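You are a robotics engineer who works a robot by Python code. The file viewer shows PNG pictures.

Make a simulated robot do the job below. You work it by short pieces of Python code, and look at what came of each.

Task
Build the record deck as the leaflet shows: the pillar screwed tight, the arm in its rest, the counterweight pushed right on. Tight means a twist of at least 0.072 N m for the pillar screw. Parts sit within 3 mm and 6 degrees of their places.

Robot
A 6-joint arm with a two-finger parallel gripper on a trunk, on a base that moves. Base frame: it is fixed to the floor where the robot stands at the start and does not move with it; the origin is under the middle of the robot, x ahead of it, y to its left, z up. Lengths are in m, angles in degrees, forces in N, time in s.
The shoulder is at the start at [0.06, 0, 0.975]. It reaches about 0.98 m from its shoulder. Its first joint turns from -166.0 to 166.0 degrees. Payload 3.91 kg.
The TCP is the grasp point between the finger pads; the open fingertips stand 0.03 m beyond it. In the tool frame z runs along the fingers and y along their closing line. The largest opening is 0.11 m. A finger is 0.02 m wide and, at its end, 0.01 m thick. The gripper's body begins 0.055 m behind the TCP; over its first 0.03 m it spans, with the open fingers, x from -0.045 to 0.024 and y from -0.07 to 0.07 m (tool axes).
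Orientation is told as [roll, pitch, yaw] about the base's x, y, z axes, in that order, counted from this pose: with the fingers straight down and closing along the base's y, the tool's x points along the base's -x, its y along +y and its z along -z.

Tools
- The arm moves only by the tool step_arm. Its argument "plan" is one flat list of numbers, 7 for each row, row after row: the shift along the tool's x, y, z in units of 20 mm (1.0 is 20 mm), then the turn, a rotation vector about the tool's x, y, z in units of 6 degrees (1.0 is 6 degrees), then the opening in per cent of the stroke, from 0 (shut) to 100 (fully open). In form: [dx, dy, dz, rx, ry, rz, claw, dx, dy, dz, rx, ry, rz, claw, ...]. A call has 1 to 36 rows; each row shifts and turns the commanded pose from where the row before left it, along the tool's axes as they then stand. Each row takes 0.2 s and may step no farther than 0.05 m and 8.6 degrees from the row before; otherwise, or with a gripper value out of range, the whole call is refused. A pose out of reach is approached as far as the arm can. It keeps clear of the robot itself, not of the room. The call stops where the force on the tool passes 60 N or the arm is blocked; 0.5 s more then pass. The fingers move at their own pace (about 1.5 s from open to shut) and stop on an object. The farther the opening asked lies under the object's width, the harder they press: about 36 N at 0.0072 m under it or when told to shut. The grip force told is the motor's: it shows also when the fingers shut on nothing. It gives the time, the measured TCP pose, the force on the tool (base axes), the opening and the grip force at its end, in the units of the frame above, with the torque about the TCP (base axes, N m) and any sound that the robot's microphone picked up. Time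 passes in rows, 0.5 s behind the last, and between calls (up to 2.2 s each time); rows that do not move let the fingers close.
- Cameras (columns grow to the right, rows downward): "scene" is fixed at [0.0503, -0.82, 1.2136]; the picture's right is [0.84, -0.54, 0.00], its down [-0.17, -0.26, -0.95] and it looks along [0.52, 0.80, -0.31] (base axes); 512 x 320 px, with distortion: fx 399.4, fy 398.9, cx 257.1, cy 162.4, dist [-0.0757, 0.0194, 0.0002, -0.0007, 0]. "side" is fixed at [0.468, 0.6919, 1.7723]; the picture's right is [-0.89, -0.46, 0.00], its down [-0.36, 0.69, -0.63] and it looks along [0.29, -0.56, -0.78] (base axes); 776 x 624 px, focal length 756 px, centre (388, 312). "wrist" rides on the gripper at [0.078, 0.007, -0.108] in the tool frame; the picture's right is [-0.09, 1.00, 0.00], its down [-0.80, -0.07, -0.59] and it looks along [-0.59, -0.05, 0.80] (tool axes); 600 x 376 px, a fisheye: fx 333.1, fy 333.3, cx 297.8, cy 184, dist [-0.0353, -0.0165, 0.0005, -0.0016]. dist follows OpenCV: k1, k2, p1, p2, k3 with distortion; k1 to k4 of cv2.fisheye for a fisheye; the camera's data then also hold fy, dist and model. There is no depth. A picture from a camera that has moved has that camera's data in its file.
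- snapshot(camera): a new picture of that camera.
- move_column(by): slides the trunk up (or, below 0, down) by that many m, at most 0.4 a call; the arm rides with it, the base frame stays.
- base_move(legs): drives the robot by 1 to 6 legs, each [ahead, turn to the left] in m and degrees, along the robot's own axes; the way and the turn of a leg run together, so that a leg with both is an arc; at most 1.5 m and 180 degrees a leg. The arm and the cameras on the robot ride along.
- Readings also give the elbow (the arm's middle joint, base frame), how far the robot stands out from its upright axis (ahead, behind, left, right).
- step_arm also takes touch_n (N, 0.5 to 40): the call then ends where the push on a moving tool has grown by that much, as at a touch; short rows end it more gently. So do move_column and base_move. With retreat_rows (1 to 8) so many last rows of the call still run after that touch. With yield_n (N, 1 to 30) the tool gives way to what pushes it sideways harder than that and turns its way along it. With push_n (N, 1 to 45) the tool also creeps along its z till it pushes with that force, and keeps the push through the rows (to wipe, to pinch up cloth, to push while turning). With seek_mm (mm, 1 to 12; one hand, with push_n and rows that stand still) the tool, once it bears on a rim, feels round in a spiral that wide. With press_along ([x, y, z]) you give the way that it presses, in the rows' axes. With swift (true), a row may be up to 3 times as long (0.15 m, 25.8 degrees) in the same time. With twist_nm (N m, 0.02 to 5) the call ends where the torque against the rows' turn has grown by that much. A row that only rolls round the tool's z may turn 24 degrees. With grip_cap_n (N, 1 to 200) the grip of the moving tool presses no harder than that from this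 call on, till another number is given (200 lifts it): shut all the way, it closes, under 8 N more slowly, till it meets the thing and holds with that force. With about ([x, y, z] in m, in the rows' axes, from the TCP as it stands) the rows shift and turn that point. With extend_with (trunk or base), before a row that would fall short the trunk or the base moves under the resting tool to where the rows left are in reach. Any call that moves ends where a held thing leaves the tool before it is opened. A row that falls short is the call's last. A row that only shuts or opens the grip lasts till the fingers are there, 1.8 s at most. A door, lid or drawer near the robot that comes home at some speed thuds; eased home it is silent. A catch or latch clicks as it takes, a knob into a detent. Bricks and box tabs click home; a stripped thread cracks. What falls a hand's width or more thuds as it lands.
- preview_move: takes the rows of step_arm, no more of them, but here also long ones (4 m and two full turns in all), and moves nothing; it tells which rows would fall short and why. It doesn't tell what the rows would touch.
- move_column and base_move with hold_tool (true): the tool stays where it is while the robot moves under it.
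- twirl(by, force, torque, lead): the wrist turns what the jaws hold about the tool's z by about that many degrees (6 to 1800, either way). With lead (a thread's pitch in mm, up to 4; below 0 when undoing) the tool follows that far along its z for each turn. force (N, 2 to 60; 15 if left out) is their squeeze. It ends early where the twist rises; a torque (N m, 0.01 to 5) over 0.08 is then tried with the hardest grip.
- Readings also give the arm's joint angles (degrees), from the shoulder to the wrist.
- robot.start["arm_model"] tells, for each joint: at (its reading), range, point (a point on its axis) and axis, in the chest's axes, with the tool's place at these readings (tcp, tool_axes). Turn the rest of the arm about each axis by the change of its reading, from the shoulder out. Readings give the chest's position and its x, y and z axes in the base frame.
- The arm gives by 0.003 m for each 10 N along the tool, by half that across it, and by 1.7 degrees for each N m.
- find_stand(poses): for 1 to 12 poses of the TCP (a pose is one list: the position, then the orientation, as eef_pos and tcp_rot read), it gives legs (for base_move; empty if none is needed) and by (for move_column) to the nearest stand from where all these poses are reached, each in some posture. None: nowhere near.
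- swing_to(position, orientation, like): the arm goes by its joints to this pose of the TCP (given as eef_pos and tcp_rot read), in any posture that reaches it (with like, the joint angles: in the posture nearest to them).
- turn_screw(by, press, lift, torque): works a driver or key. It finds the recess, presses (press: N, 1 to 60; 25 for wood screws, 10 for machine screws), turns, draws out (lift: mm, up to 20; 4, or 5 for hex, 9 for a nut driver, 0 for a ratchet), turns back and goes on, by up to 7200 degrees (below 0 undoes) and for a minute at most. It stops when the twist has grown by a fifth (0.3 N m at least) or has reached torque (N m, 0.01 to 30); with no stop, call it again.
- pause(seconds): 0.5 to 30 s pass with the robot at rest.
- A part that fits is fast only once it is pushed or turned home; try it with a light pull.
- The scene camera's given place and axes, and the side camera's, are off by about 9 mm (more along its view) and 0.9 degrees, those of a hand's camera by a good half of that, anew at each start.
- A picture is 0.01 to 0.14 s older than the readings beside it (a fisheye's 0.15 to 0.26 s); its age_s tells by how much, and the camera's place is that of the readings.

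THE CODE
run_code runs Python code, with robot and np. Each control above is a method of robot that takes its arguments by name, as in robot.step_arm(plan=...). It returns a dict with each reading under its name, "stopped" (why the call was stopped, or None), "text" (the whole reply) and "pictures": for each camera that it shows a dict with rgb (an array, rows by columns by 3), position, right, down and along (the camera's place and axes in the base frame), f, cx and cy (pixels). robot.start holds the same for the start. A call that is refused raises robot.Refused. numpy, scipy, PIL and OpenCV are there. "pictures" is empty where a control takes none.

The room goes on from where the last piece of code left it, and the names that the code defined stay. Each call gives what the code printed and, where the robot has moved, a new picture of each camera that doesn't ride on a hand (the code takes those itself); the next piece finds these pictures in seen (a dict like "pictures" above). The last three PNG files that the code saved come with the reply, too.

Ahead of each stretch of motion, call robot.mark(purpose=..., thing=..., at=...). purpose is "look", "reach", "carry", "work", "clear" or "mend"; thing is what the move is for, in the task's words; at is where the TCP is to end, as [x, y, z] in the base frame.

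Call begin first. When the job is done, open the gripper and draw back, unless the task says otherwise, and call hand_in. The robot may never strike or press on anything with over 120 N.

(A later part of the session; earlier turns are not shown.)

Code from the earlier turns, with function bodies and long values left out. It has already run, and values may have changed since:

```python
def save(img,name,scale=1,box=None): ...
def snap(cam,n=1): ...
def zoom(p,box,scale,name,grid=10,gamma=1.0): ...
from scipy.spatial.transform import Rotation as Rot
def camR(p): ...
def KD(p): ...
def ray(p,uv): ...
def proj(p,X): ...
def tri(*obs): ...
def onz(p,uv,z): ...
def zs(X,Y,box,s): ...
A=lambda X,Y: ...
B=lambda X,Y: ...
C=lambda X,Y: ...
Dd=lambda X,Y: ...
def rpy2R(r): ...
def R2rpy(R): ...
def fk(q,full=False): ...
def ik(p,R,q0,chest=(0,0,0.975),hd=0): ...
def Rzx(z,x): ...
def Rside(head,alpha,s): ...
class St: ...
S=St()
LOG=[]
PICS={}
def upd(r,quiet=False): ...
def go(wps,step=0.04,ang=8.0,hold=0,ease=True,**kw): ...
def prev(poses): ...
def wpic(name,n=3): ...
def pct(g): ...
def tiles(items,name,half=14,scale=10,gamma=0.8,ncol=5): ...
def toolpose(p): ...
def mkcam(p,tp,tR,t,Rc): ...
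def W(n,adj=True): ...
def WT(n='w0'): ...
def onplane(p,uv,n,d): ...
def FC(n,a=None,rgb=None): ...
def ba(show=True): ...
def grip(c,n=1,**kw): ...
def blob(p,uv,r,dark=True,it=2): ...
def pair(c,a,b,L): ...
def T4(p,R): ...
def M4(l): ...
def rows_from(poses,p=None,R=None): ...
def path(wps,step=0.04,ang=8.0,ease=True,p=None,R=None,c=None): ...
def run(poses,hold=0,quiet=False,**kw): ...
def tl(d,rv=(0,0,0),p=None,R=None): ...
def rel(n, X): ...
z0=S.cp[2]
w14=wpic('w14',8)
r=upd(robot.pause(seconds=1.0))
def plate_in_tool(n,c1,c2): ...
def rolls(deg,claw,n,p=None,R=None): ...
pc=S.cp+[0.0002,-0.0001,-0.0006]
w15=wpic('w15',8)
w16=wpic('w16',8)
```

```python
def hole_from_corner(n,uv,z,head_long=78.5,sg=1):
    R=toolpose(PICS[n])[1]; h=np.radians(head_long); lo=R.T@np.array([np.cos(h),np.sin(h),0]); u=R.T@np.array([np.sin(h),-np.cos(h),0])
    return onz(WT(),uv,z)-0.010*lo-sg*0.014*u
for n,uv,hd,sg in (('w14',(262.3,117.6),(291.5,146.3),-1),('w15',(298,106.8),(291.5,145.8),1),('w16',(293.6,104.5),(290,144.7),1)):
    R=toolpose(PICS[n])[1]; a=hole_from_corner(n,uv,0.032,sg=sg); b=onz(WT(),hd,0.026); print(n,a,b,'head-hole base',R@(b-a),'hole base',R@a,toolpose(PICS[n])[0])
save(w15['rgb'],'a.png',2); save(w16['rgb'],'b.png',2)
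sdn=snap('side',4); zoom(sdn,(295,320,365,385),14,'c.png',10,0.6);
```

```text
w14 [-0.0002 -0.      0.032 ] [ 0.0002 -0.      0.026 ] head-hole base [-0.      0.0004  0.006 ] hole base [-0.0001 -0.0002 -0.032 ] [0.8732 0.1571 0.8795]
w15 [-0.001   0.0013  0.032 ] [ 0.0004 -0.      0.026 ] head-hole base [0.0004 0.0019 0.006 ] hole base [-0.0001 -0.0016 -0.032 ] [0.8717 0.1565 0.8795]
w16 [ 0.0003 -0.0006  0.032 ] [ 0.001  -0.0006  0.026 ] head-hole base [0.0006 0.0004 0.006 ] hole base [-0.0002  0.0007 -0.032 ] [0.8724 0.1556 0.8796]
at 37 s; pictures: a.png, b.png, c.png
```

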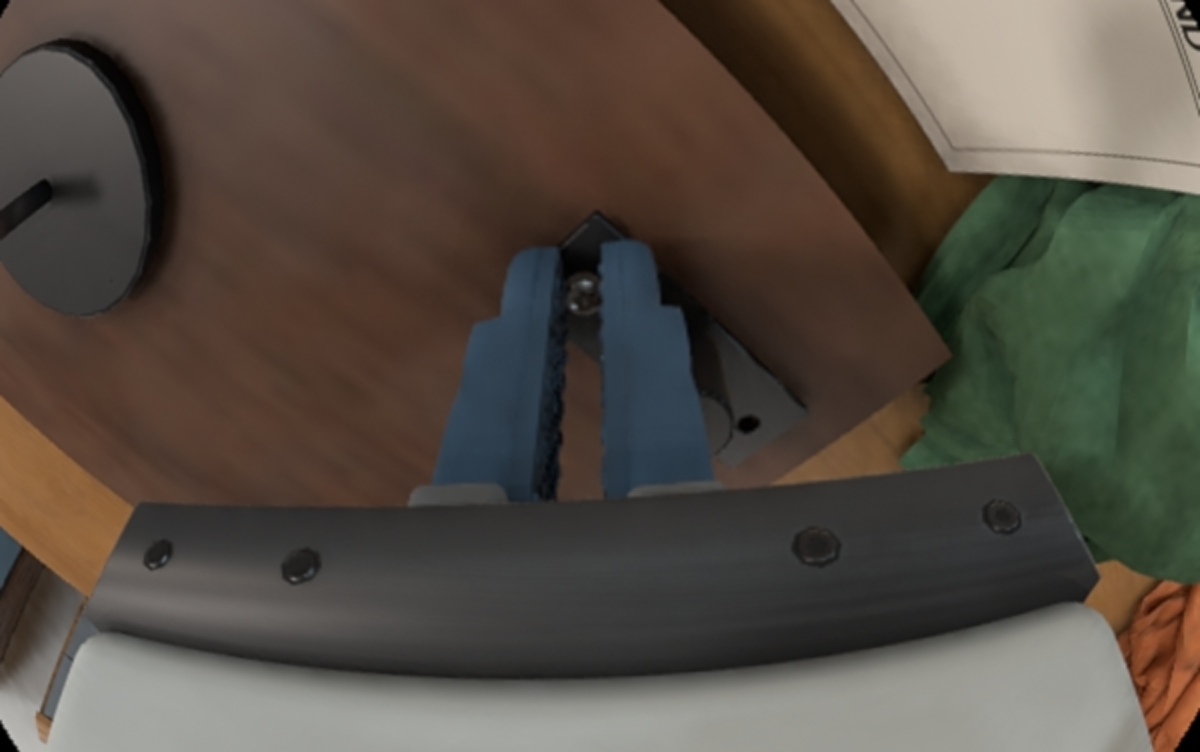

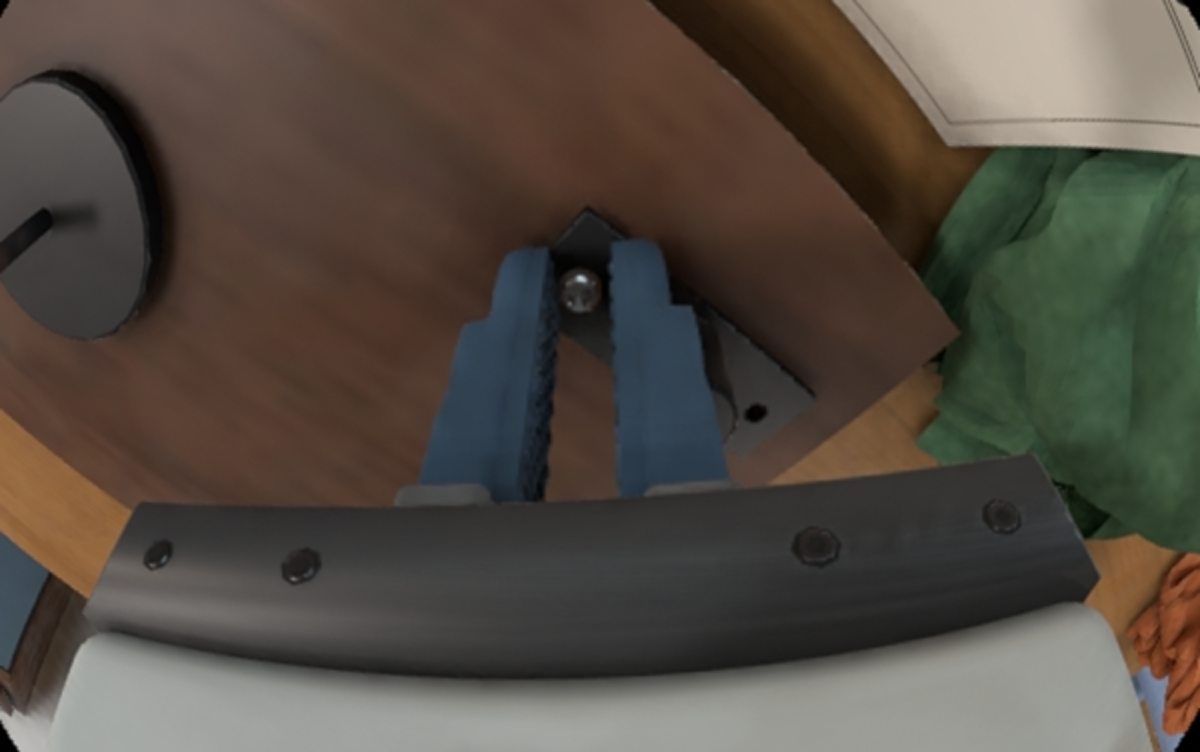

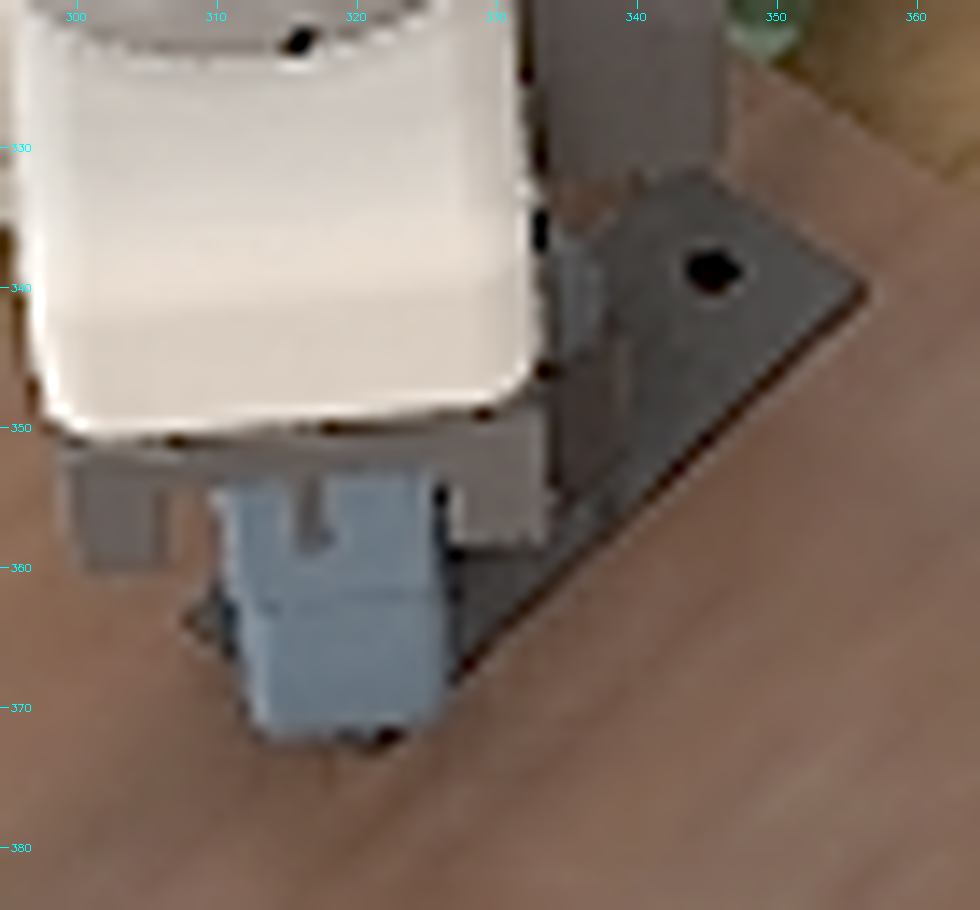

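```python
OPEN=pct(0.0125); LIGHT=pct(0.005)
S.cp=S.cp; pc=S.cp+[0.0002,0.0005,-0.0003]; R_end=S.cR.copy(); R_beg=R_end@Rot.from_rotvec([0,0,np.radians(-90)]).as_matrix()
def strokes(n,claw=LIGHT,first_shift=None):
    P=[]
    for i in range(n):
        P+=rolls(-90,OPEN,4,S.cp,R_end)+[(S.cp.copy(),R_beg,claw)]+rolls(90,claw,4,S.cp,R_beg)+[(S.cp.copy(),R_end,OPEN)]
    return P
run([(pc,R_end,OPEN)],quiet=True)
r=run(strokes(3),twist_nm=0.06,hold=1)
w17=wpic('w17',8); zoom(w17,(240,90,350,200),9,'a.png',10,0.6);
```

```text
t 46.0 p [0.8734, 0.1588, 0.8796] r [0.0, 0.0, -145.9] F [-0.4, 0.2, 0.8] M [0.0, 0.02, 0.01] gap 0.013 grip 0.1 q [-12.8, 55.1, 0.0, 54.6, 0.0, 70.3, 158.7] stop None ['mean force: [-0.35, -0.06, 1.17]', "joints allow a turn about the tool's z of: [10.0, -330.0]"]
   meas-cmd [-0.4  0.6  1.2] [0.  0.  0.1]
w17 cam in tool [ 0.0754  0.0066 -0.1072] [ 0.0179 -0.0956 -0.1672]
at 46 s; pictures: scene, side, a.png
```

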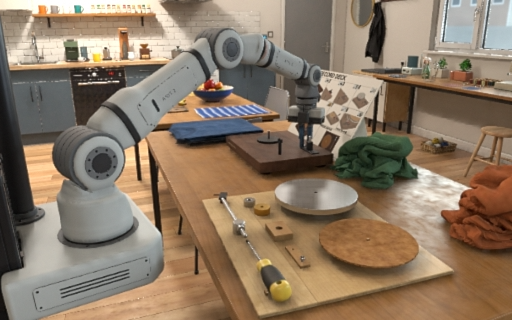

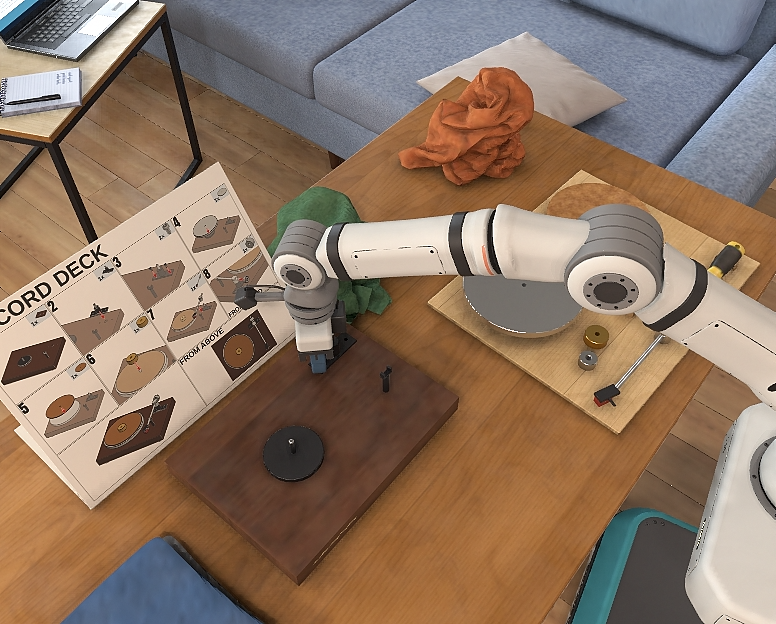

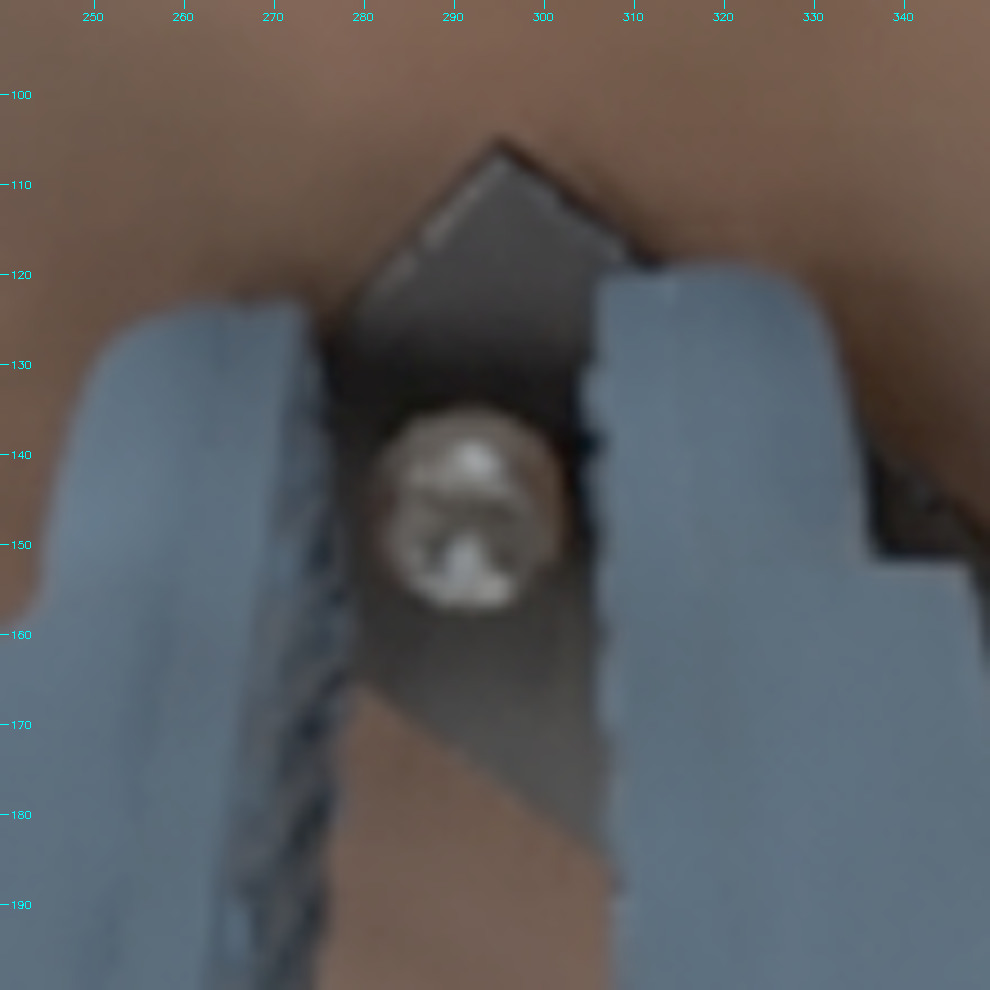

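```python
def strokes(n,claw=LIGHT,shift=None):
    P=[]; p=S.cp.copy()
    for i in range(n):
        P+=rolls(-90,OPEN,4,p,R_end)+[(p.copy(),R_beg,claw)]+rolls(90,claw,4,p,R_beg)+[(p.copy(),R_end,OPEN)]
    if shift is not None: P=[(p+shift,R_end,OPEN)]+[(a+shift,b,c) for a,b,c in P]
    return P
T=[('16',w16,(292,132)),('17',w17,(292,132))]
for i in range(3):
    r=run(strokes(3,shift=np.array([0,0,0.0012]) if i==0 else None),twist_nm=0.06)
    T.append((str(i),wpic('tmp',4),(292,132)))
    if r['stopped']: break
tiles(T,'a.png',32,6,0.6,3)
```

```text
t 54.9 p [0.8739, 0.1575, 0.8808] r [0.1, 0.1, -146.0] F [0.3, -0.3, 0.2] M [0.0, 0.0, 0.02] gap 0.013 grip 0.0 q [-12.8, 54.8, 0.0, 54.9, 0.1, 70.1, 158.8] stop None ["joints allow a turn about the tool's z of: [10.0, -330.0]"]
   meas-cmd [ 0.1 -0.7  1.2] [-0.03 -0.14 -0.  ]
tmp cam in tool [ 0.0759  0.0066 -0.1073] [ 0.1473  0.0917 -0.0852]
t 63.7 p [0.8739, 0.1578, 0.8806] r [0.3, 0.0, -145.9] F [0.6, 0.2, -0.4] M [-0.03, -0.02, -0.02] gap 0.0131 grip 0.1 q [-12.9, 54.9, 0.0, 54.7, -0.3, 70.3, 159.0] stop None ["joints allow a turn about the tool's z of: [10.0, -330.0]"]
   meas-cmd [ 0.1 -0.4  1. ] [-0.25 -0.17  0.1 ]
tmp cam in tool [ 0.076   0.0064 -0.1073] [0.0636 0.0361 0.0912]
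t 72.2 p [0.874, 0.1579, 0.8807] r [0.2, 0.0, -146.0] F [0.5, -0.5, 0.1] M [0.02, -0.01, -0.01] gap 0.0122 grip 0.0 q [-12.9, 54.9, 0.0, 54.7, -0.2, 70.3, 159.0] stop None ["joints allow a turn about the tool's z of: [10.0, -330.0]"]
   meas-cmd [ 0.2 -0.3  1.1] [-0.17 -0.11 -0.  ]
tmp cam in tool [ 0.0759  0.0062 -0.1072] [0.0186 0.0497 0.0786]
at 72 s; pictures: scene, side, a.png
```

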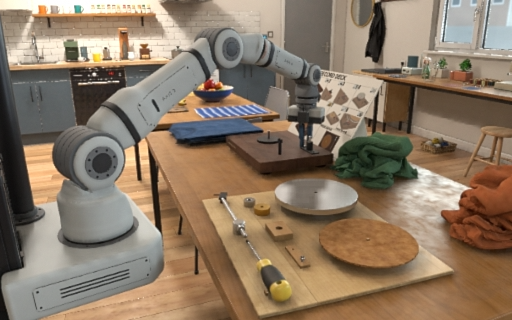

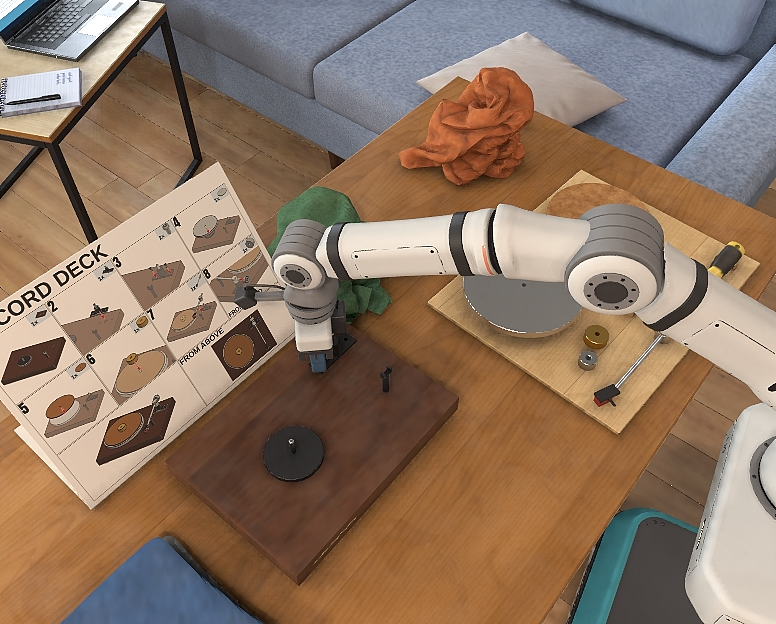

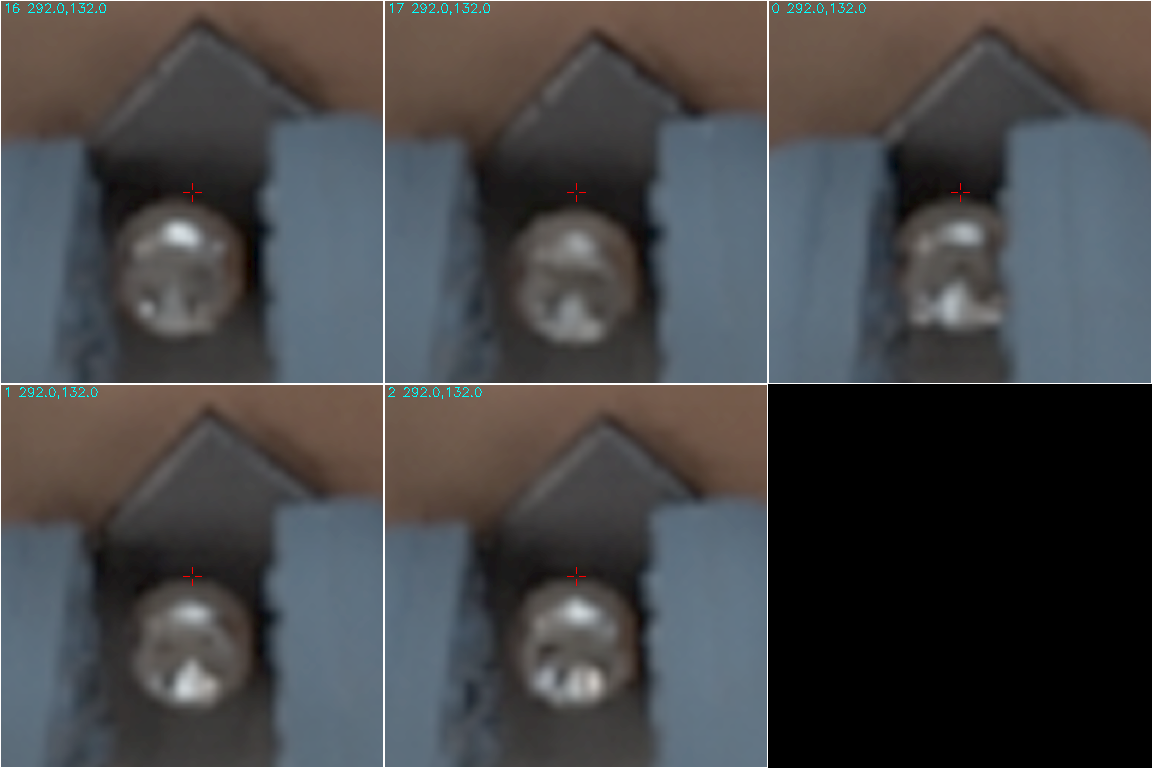

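```python
for i in range(3,6):
    r=run(strokes(3),twist_nm=0.06)
    T.append((str(i),wpic('tmp',4),(292,132)))
    if r['stopped']: break
tiles(T[2:],'a.png',32,6,0.6,3)
```

```text
t 80.7 p [0.8738, 0.1575, 0.8806] r [0.0, 0.3, -146.0] F [-0.8, -0.3, 0.7] M [0.04, 0.01, 0.0] gap 0.0127 grip 0.2 q [-12.8, 54.8, 0.0, 54.9, 0.1, 70.1, 158.8] stop None ["joints allow a turn about the tool's z of: [10.0, -330.0]"]
   meas-cmd [ 0.  -0.7  1. ] [ 0.17 -0.25 -0.  ]
tmp cam in tool [ 0.0774  0.0067 -0.1075] [ 0.0544 -0.1674  0.0176]
t 89.6 p [0.8739, 0.1578, 0.8808] r [0.1, -0.1, -146.0] F [0.4, -0.1, -0.5] M [0.01, -0.02, 0.02] gap 0.0126 grip 0.1 q [-12.9, 55.0, 0.0, 54.4, -0.2, 70.6, 159.0] stop None ["joints allow a turn about the tool's z of: [10.0, -330.0]"]
   meas-cmd [ 0.1 -0.4  1.2] [-0.14  0.03  0.  ]
tmp cam in tool [ 0.0761  0.0063 -0.1076] [-0.0288 -0.0746 -0.0251]
t 98.4 p [0.8733, 0.1574, 0.8793] r [-0.1, 0.0, -146.1] F [0.4, 0.1, 0.0] M [0.0, -0.04, -0.02] gap 0.0127 grip 0.0 q [-12.8, 55.1, 0.0, 54.4, 0.0, 70.5, 158.9] stop None ["joints allow a turn about the tool's z of: [10.0, -330.0]"]
   meas-cmd [-0.5 -0.8 -0.3] [ 0.08  0.06 -0.1 ]
tmp cam in tool [ 0.0777  0.0073 -0.1073] [-0.1058 -0.0863 -0.1368]
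at 98 s; pictures: scene, side, a.png
```

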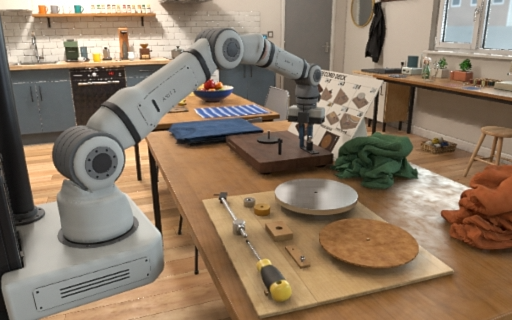

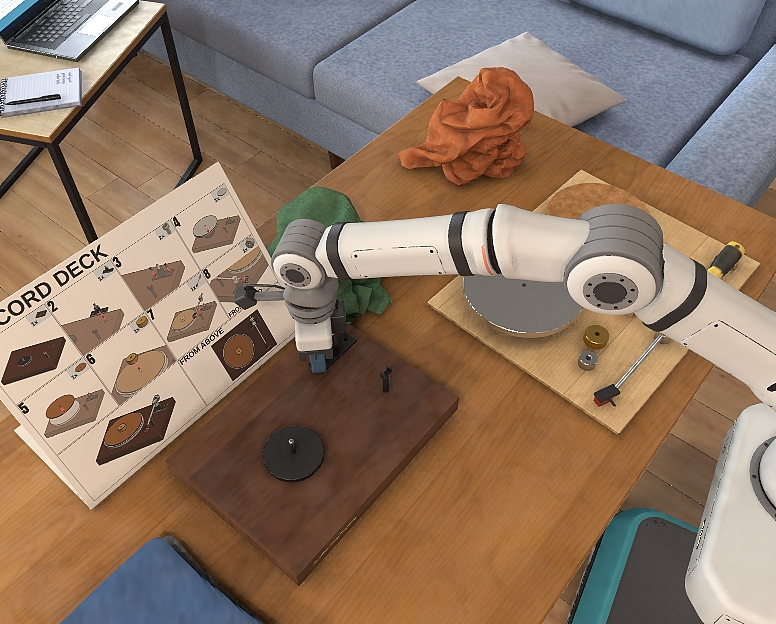

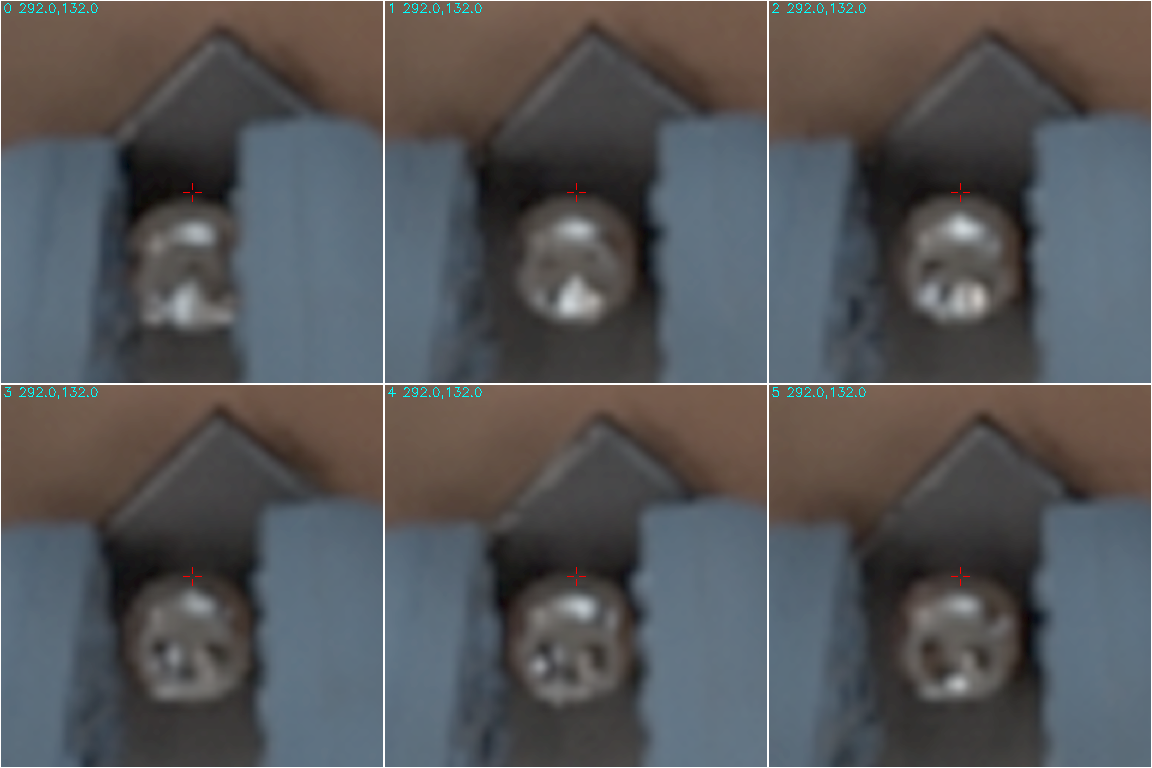

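```python
run(rolls(-90,OPEN,4,S.cp,R_end),twist_nm=0.1,quiet=True)
z0=S.cp[2]; pk=S.cp.copy()
run([(pk-[0,0,0.0004*(i+1)],R_beg,OPEN) for i in range(9)],touch_n=2.0)
r=upd(robot.pause(seconds=0.6))
w18=wpic('w18',8); zoom(w18,(240,90,350,200),9,'a.png',10,0.6);
```

```text
t 101.3 p [0.8733, 0.1573, 0.8788] r [0.1, -0.1, -56.0] F [-0.8, 0.6, 1.1] M [-0.03, 0.05, 0.01] gap 0.0127 grip 0.1 q [-12.9, 55.1, 0.0, 54.5, -0.1, 70.4, 68.8] stop stopped in row 6: the force on the tool changed by as much as was asked; the commanded pose now lies on the row's line, as far along as the tool got ["joints allow a turn about the tool's z of: [100.0, -240.0]", "stopped in row 6: the force on the tool changed by as much as was asked; the commanded pose now lies on the row's line, as far along as the tool got"]
   meas-cmd [-0.5 -0.9  0. ] [-0.03 -0.14  0.  ]
t 101.9 p [0.8733, 0.1573, 0.8788] r [0.1, -0.1, -56.0] F [-1.1, -0.7, 0.7] M [-0.03, 0.03, 0.02] gap 0.0127 grip 0.3 q [-12.9, 55.1, 0.0, 54.5, -0.1, 70.4, 68.8] stop None ['mean force: [-0.25, -0.27, 0.78]']
w18 cam in tool [ 0.0786  0.0062 -0.1075] [ 0.1352 -0.0625 -0.1844]
at 102 s; pictures: scene, side, a.png
```

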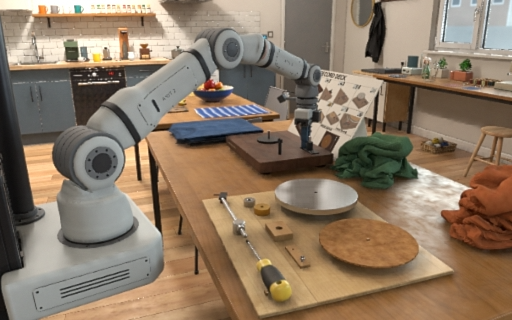

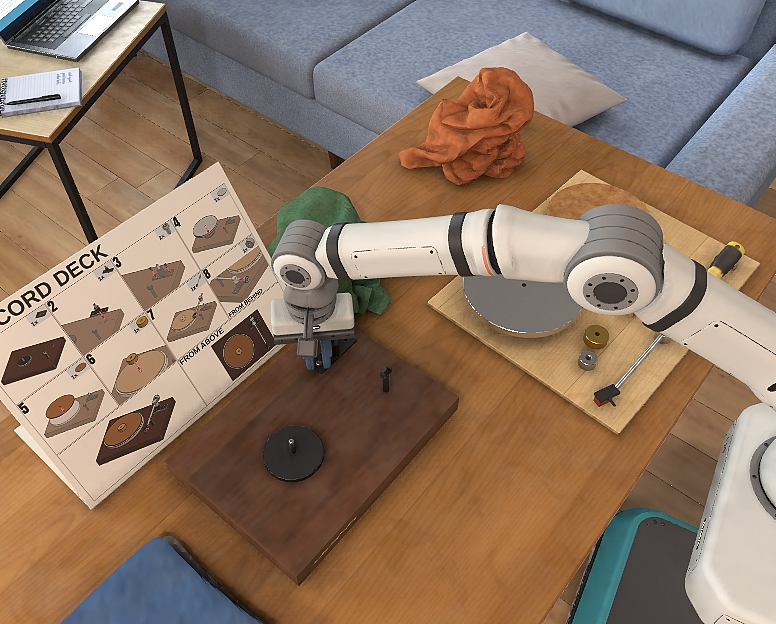

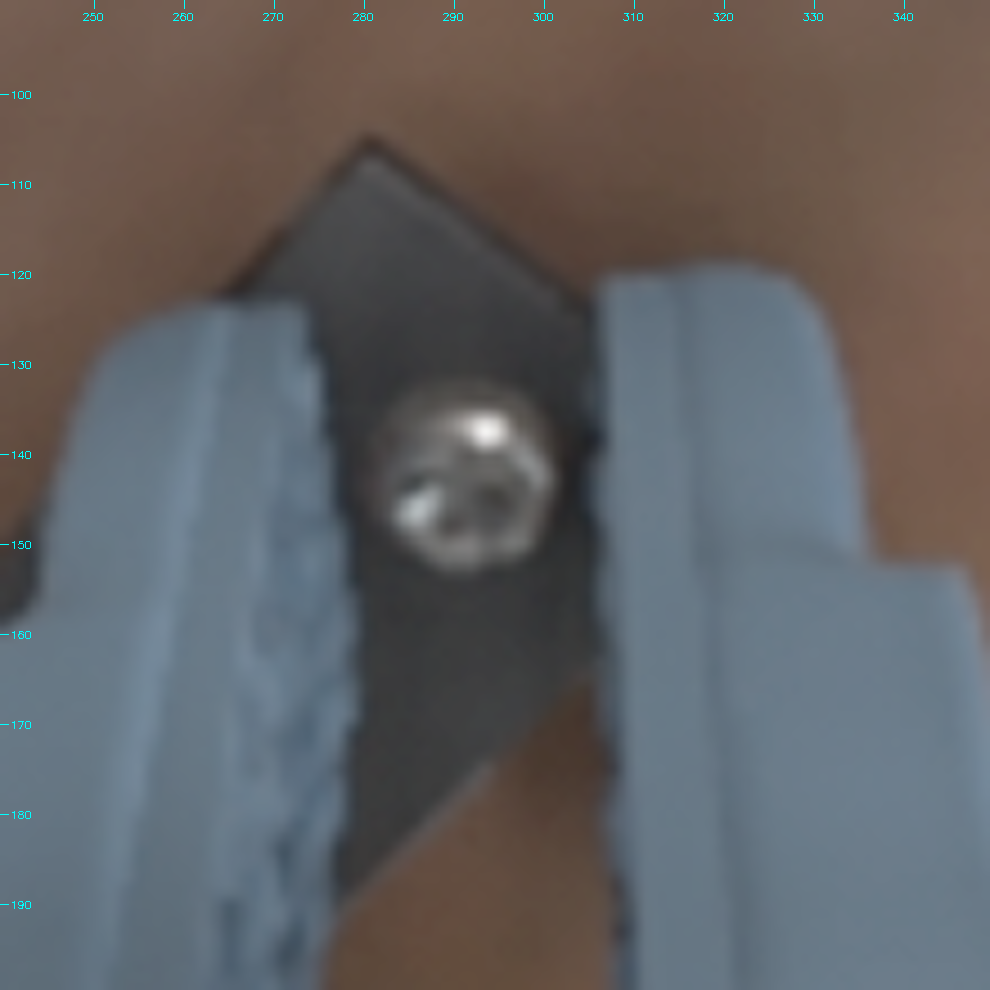

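```python
pk=S.cp+[0,0,0.0003]; FIRM=pct(0.003)
r=run([(pk,R_beg,FIRM)],quiet=True); print(r['finger_gap'],r['grip_force'],r['wrist_force'])
r=run(rolls(90,FIRM,15,pk,R_beg),twist_nm=0.07)
print(r['text'])
w19=wpic('w19',8); zoom(w19,(240,90,350,200),9,'a.png',10,0.6);
```

```text
0.0081 21.7 [-0.9, 0.0, 1.4]
t 103.6 p [0.8732, 0.1569, 0.8789] r [-0.2, -0.1, -67.8] F [0.3, 0.0, -0.1] M [-0.06, 0.02, 0.05] gap 0.0078 grip 28.5 q [-12.8, 55.3, 0.0, 54.2, -0.1, 70.8, 80.6] stop stopped in row 3: the torque grew by the amount asked; the commanded pose is now the measured one ["joints allow a turn about the tool's z of: [90.0, -250.0]", 'stopped in row 3: the torque grew by the amount asked; the commanded pose is now the measured one']
   meas-cmd [-0.6 -1.3 -0.2] [-0.17  0.15 -0.1 ]
time_s: 103.6
eef_pos: [0.8732, 0.1569, 0.8789]
tcp_rot: [-0.2, -0.1, -67.8]
wrist_force: [0.3, 0.0, -0.1]
ft_torque: [-0.06, 0.02, 0.05]
finger_gap: 0.0078
grip_force: 28.5
joint angles: [-12.8, 55.3, 0.0, 54.2, -0.1, 70.8, 80.6]
elbow: [0.5213, 0.0759, 1.1706]
joints allow a turn about the tool's z of: [90.0, -250.0]
trunk travel left (down, up): [-0.4, 0.21]
robot x, y, heading: [0.1192, -0.0013, 0.0]
stands out: [0.815, 0.26, 0.263, 0.263]
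chest position: [0.1206, 0.0002, 0.9742]
chest axes: [[1.0, 0.0, -0.0001], [0.0, 1.0, 0.0], [0.0001, 0.0, 1.0]]
stopped in row 3: the torque grew by the amount asked; the commanded pose is now the measured one
w19 cam in tool [ 0.0776  0.0062 -0.1078] [ 0.1177  0.0827 -0.0314]
at 104 s; pictures: scene, side, a.png
```

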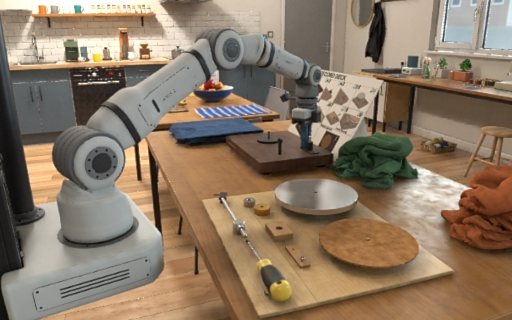

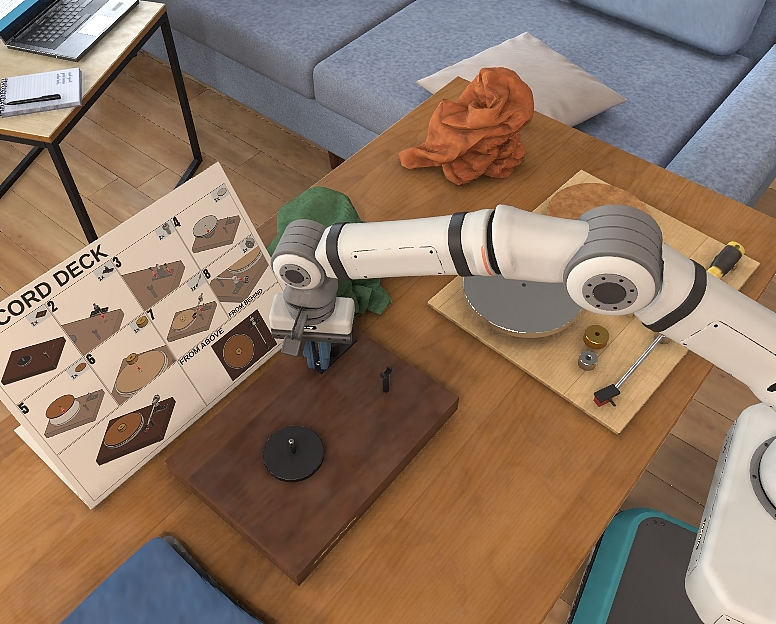

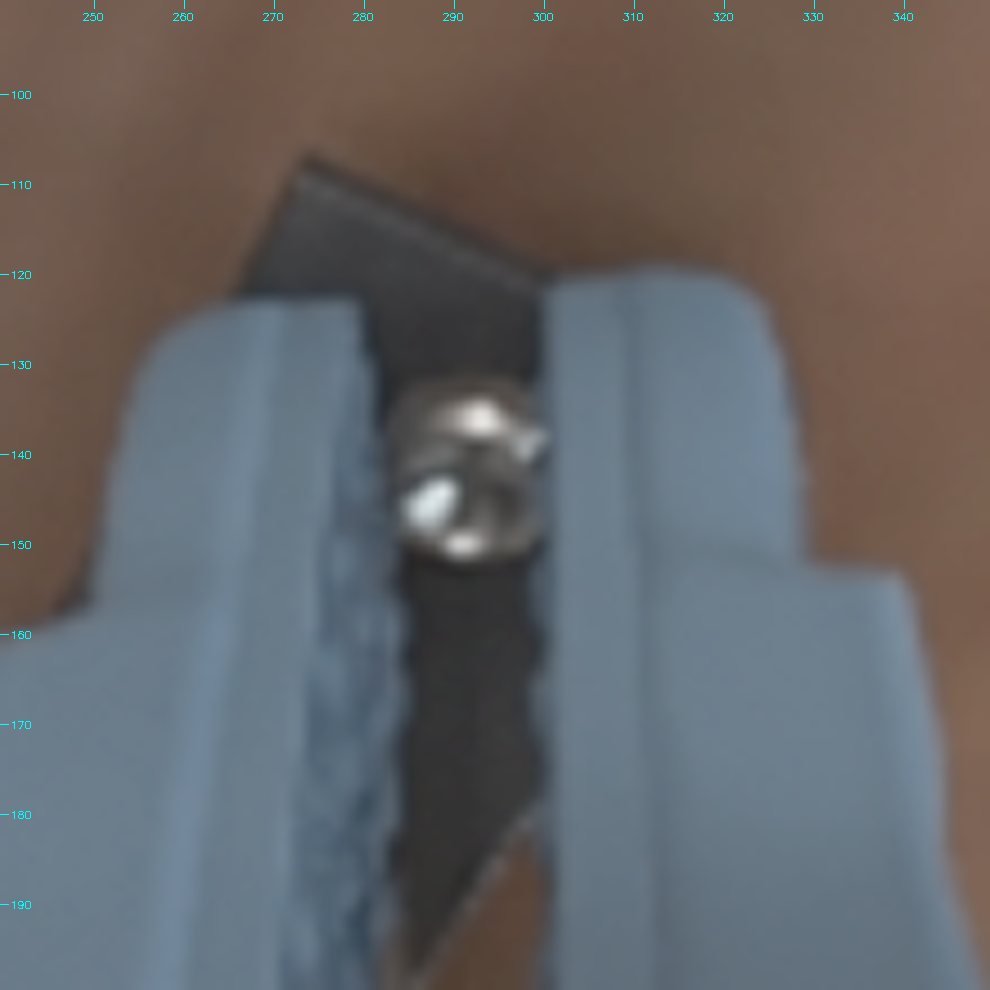

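```python
S.cp=S.p.copy()
def mz(n=5):
    v=[]
    for i in range(n):
        r=upd(robot.pause(seconds=0.5),quiet=True); v.append(r['ft_torque'][2])
    print('Mz',v,'mean',np.mean(v),'F',r['text'].split('mean force: ')[1].split('\n')[0],'yaw',r['tcp_rot'],'grip',r['grip_force'],r['finger_gap']); return np.mean(v)
free=[l['ft_torque'][2] for l in LOG[:-1] if l['grip_force']<1]; print('free',np.mean(free),np.std(free),len(free))
mz(4)
```

```text
free 1.8260247115545337e-19 0.017167901505579047 19
Mz [0.0, -0.01, 0.02, 0.02] mean 0.0075 F [-0.73, -0.13, 1.02] yaw [-0.2, 0.0, -67.8] grip 27.7 0.0078
at 106 s; pictures: scene, side
```

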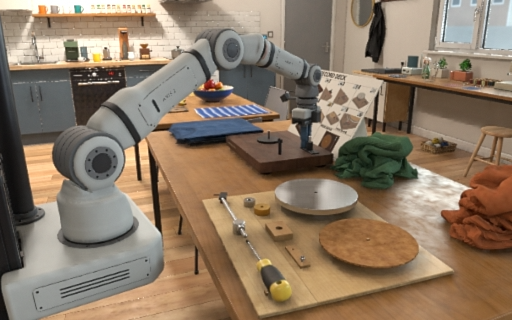

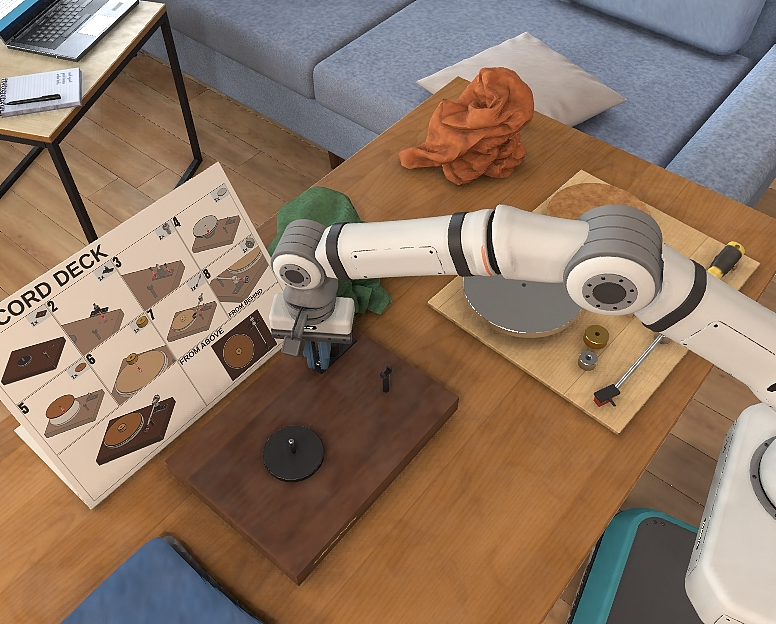

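```python
pk=S.cp+[0,0,0.0003]
r=run(rolls(60,FIRM,24,pk,S.cR),twist_nm=0.11)
print(r['text'])
w20=wpic('w20',8); zoom(w20,(240,90,350,200),9,'a.png',10,0.6);
```

```text
t 109.2 p [0.8731, 0.157, 0.879] r [-0.5, -0.2, -88.3] F [-1.2, -0.1, 1.4] M [0.02, 0.01, -0.01] gap 0.0078 grip 28.3 q [-12.8, 55.4, 0.0, 54.0, -0.1, 71.0, 101.3] stop stopped in row 10: the torque grew by the amount asked; the commanded pose is now the measured one ["joints allow a turn about the tool's z of: [70.0, -270.0]", 'stopped in row 10: the torque grew by the amount asked; the commanded pose is now the measured one']
   meas-cmd [-0.1  0.1 -0.2] [-0.21  0.49  0.02]
time_s: 109.2
eef_pos: [0.8731, 0.157, 0.879]
tcp_rot: [-0.5, -0.2, -88.3]
wrist_force: [-1.2, -0.1, 1.4]
ft_torque: [0.02, 0.01, -0.01]
finger_gap: 0.0078
grip_force: 28.3
joint angles: [-12.8, 55.4, 0.0, 54.0, -0.1, 71.0, 101.3]
elbow: [0.5207, 0.0777, 1.1724]
joints allow a turn about the tool's z of: [70.0, -270.0]
trunk travel left (down, up): [-0.4, 0.21]
robot x, y, heading: [0.1192, -0.0013, 0.0]
stands out: [0.811, 0.26, 0.263, 0.263]
chest position: [0.1207, 0.0002, 0.9742]
chest axes: [[1.0, 0.0, -0.0001], [0.0, 1.0, 0.0], [0.0001, 0.0, 1.0]]
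stopped in row 10: the torque grew by the amount asked; the commanded pose is now the measured one
w20 cam in tool [ 0.0777  0.0073 -0.1084] [-0.1528 -0.0003  0.176 ]
at 109 s; pictures: scene, side, a.png
```

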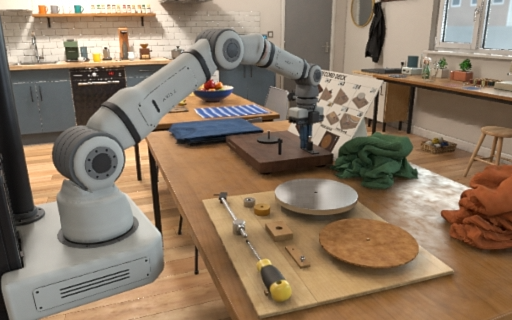

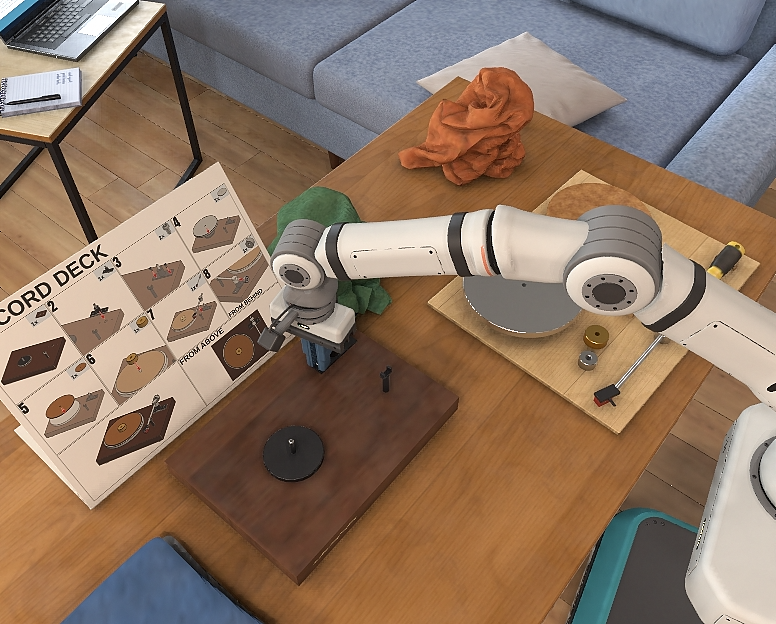

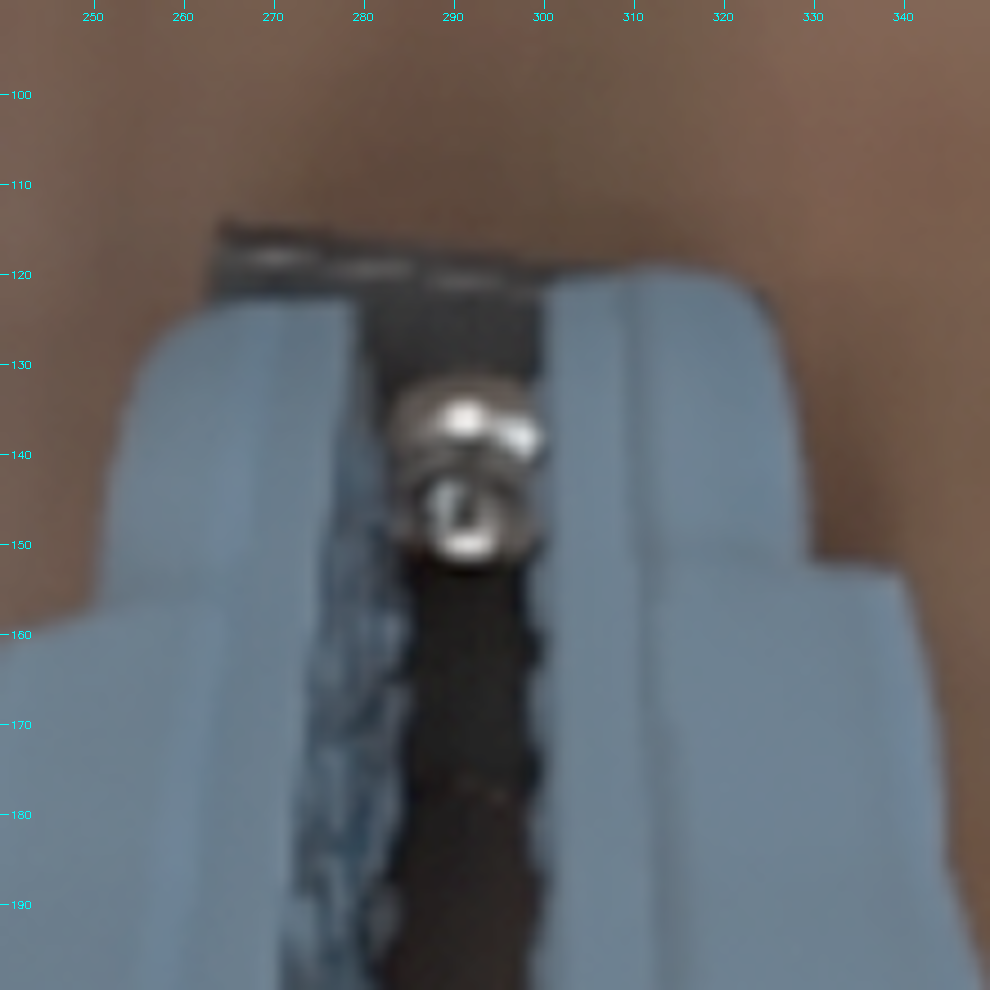

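```python
S.cp=S.p.copy(); S.cR=rpy2R([-0.2,-0.1,-88.3]); pk=S.cp+[0,0,0.0009]
r=run([(S.cp,S.cR,OPEN),(pk,S.cR,OPEN),(pk,S.cR,OPEN),(pk,S.cR,FIRM),(pk,S.cR,FIRM)])
r=run(rolls(8,FIRM,5,pk,S.cR),twist_nm=0.16)
mz(3)
```

```text
t 111.0 p [0.8743, 0.1572, 0.8805] r [-0.6, -0.3, -88.3] F [-0.5, 0.2, 1.2] M [-0.03, -0.05, -0.02] gap 0.0075 grip 28.0 q [-12.8, 55.4, 0.0, 53.7, -0.1, 71.4, 101.3] stop None ['mean force: [-0.9, 0.06, 0.41]', "joints allow a turn about the tool's z of: [70.0, -270.0]"]
   meas-cmd [1.2 0.2 0.6] [-0.21  0.39 -0.  ]
t 112.3 p [0.8743, 0.1571, 0.8805] r [-0.5, -0.1, -96.1] F [-1.0, -0.3, 0.6] M [0.02, -0.02, 0.08] gap 0.0079 grip 29.0 q [-12.8, 55.5, 0.0, 53.6, 0.0, 71.5, 108.9] stop None ["joints allow a turn about the tool's z of: [60.0, -280.0]"]
   meas-cmd [1.2 0.1 0.6] [0.06 0.31 0.2 ]
Mz [0.01, -0.02, 0.0] mean -0.0033333333333333335 F [-0.72, -0.1, 0.72] yaw [-0.5, -0.1, -96.1] grip 28.7 0.0079
at 114 s; pictures: scene, side
```

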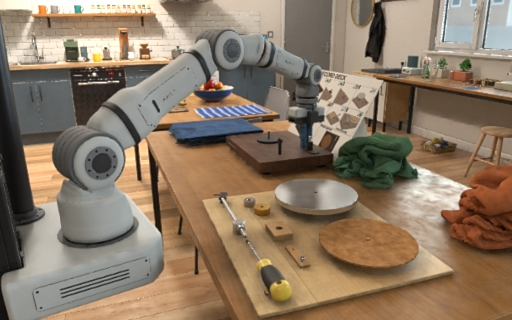

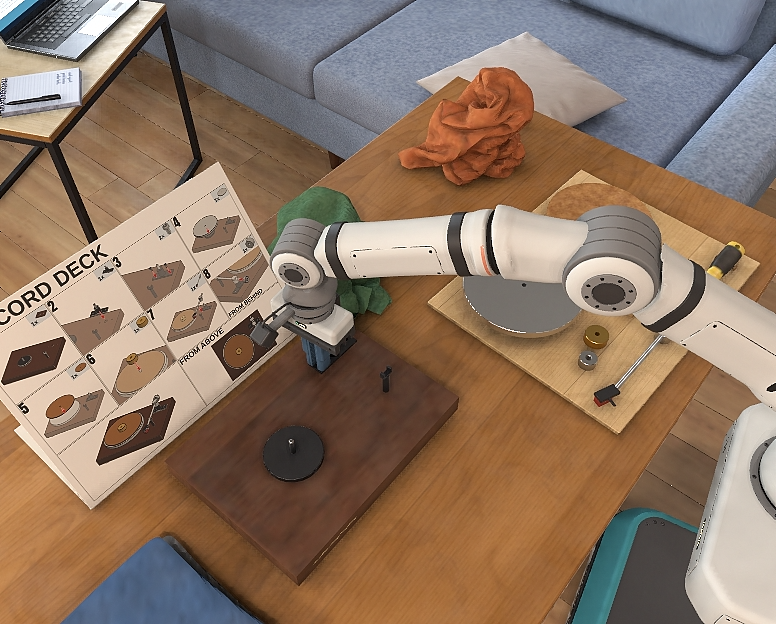

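```python
r=run([(S.cp,S.cR,0)]+rolls(40,0,16,S.cp,S.cR),twist_nm=0.125)
print(r['text'])
w21=wpic('w21',8); tiles([('19',w19,(292,140)),('20',w20,(292,140)),('21',w21,(292,140))],'a.png',20,10,0.6,3)
```

```text
t 119.5 p [0.8744, 0.1575, 0.8803] r [-0.2, -0.4, -136.3] F [-1.4, 0.2, 1.3] M [-0.02, 0.03, 0.01] gap 0.0075 grip 27.8 q [-12.8, 55.4, 0.0, 53.8, 0.0, 71.2, 149.2] stop None ["joints allow a turn about the tool's z of: [20.0, -320.0]"]
   meas-cmd [1.3 0.5 0.4] [-0.03  0.23 -0.  ]
time_s: 119.5
eef_pos: [0.8744, 0.1575, 0.8803]
tcp_rot: [-0.2, -0.4, -136.3]
wrist_force: [-1.4, 0.2, 1.3]
ft_torque: [-0.02, 0.03, 0.01]
finger_gap: 0.0075
grip_force: 27.8
joint angles: [-12.8, 55.4, 0.0, 53.8, 0.0, 71.2, 149.2]
elbow: [0.5197, 0.0803, 1.17]
joints allow a turn about the tool's z of: [20.0, -320.0]
trunk travel left (down, up): [-0.4, 0.21]
robot x, y, heading: [0.1192, -0.0013, 0.0]
stands out: [0.841, 0.26, 0.263, 0.263]
chest position: [0.1207, 0.0002, 0.9741]
chest axes: [[1.0, 0.0, -0.0001], [0.0, 1.0, 0.0], [0.0001, 0.0, 1.0]]
w21 cam in tool [ 0.0761  0.0059 -0.1073] [ 0.0261  0.0446 -0.0196]
at 119 s; pictures: scene, side, a.png
```

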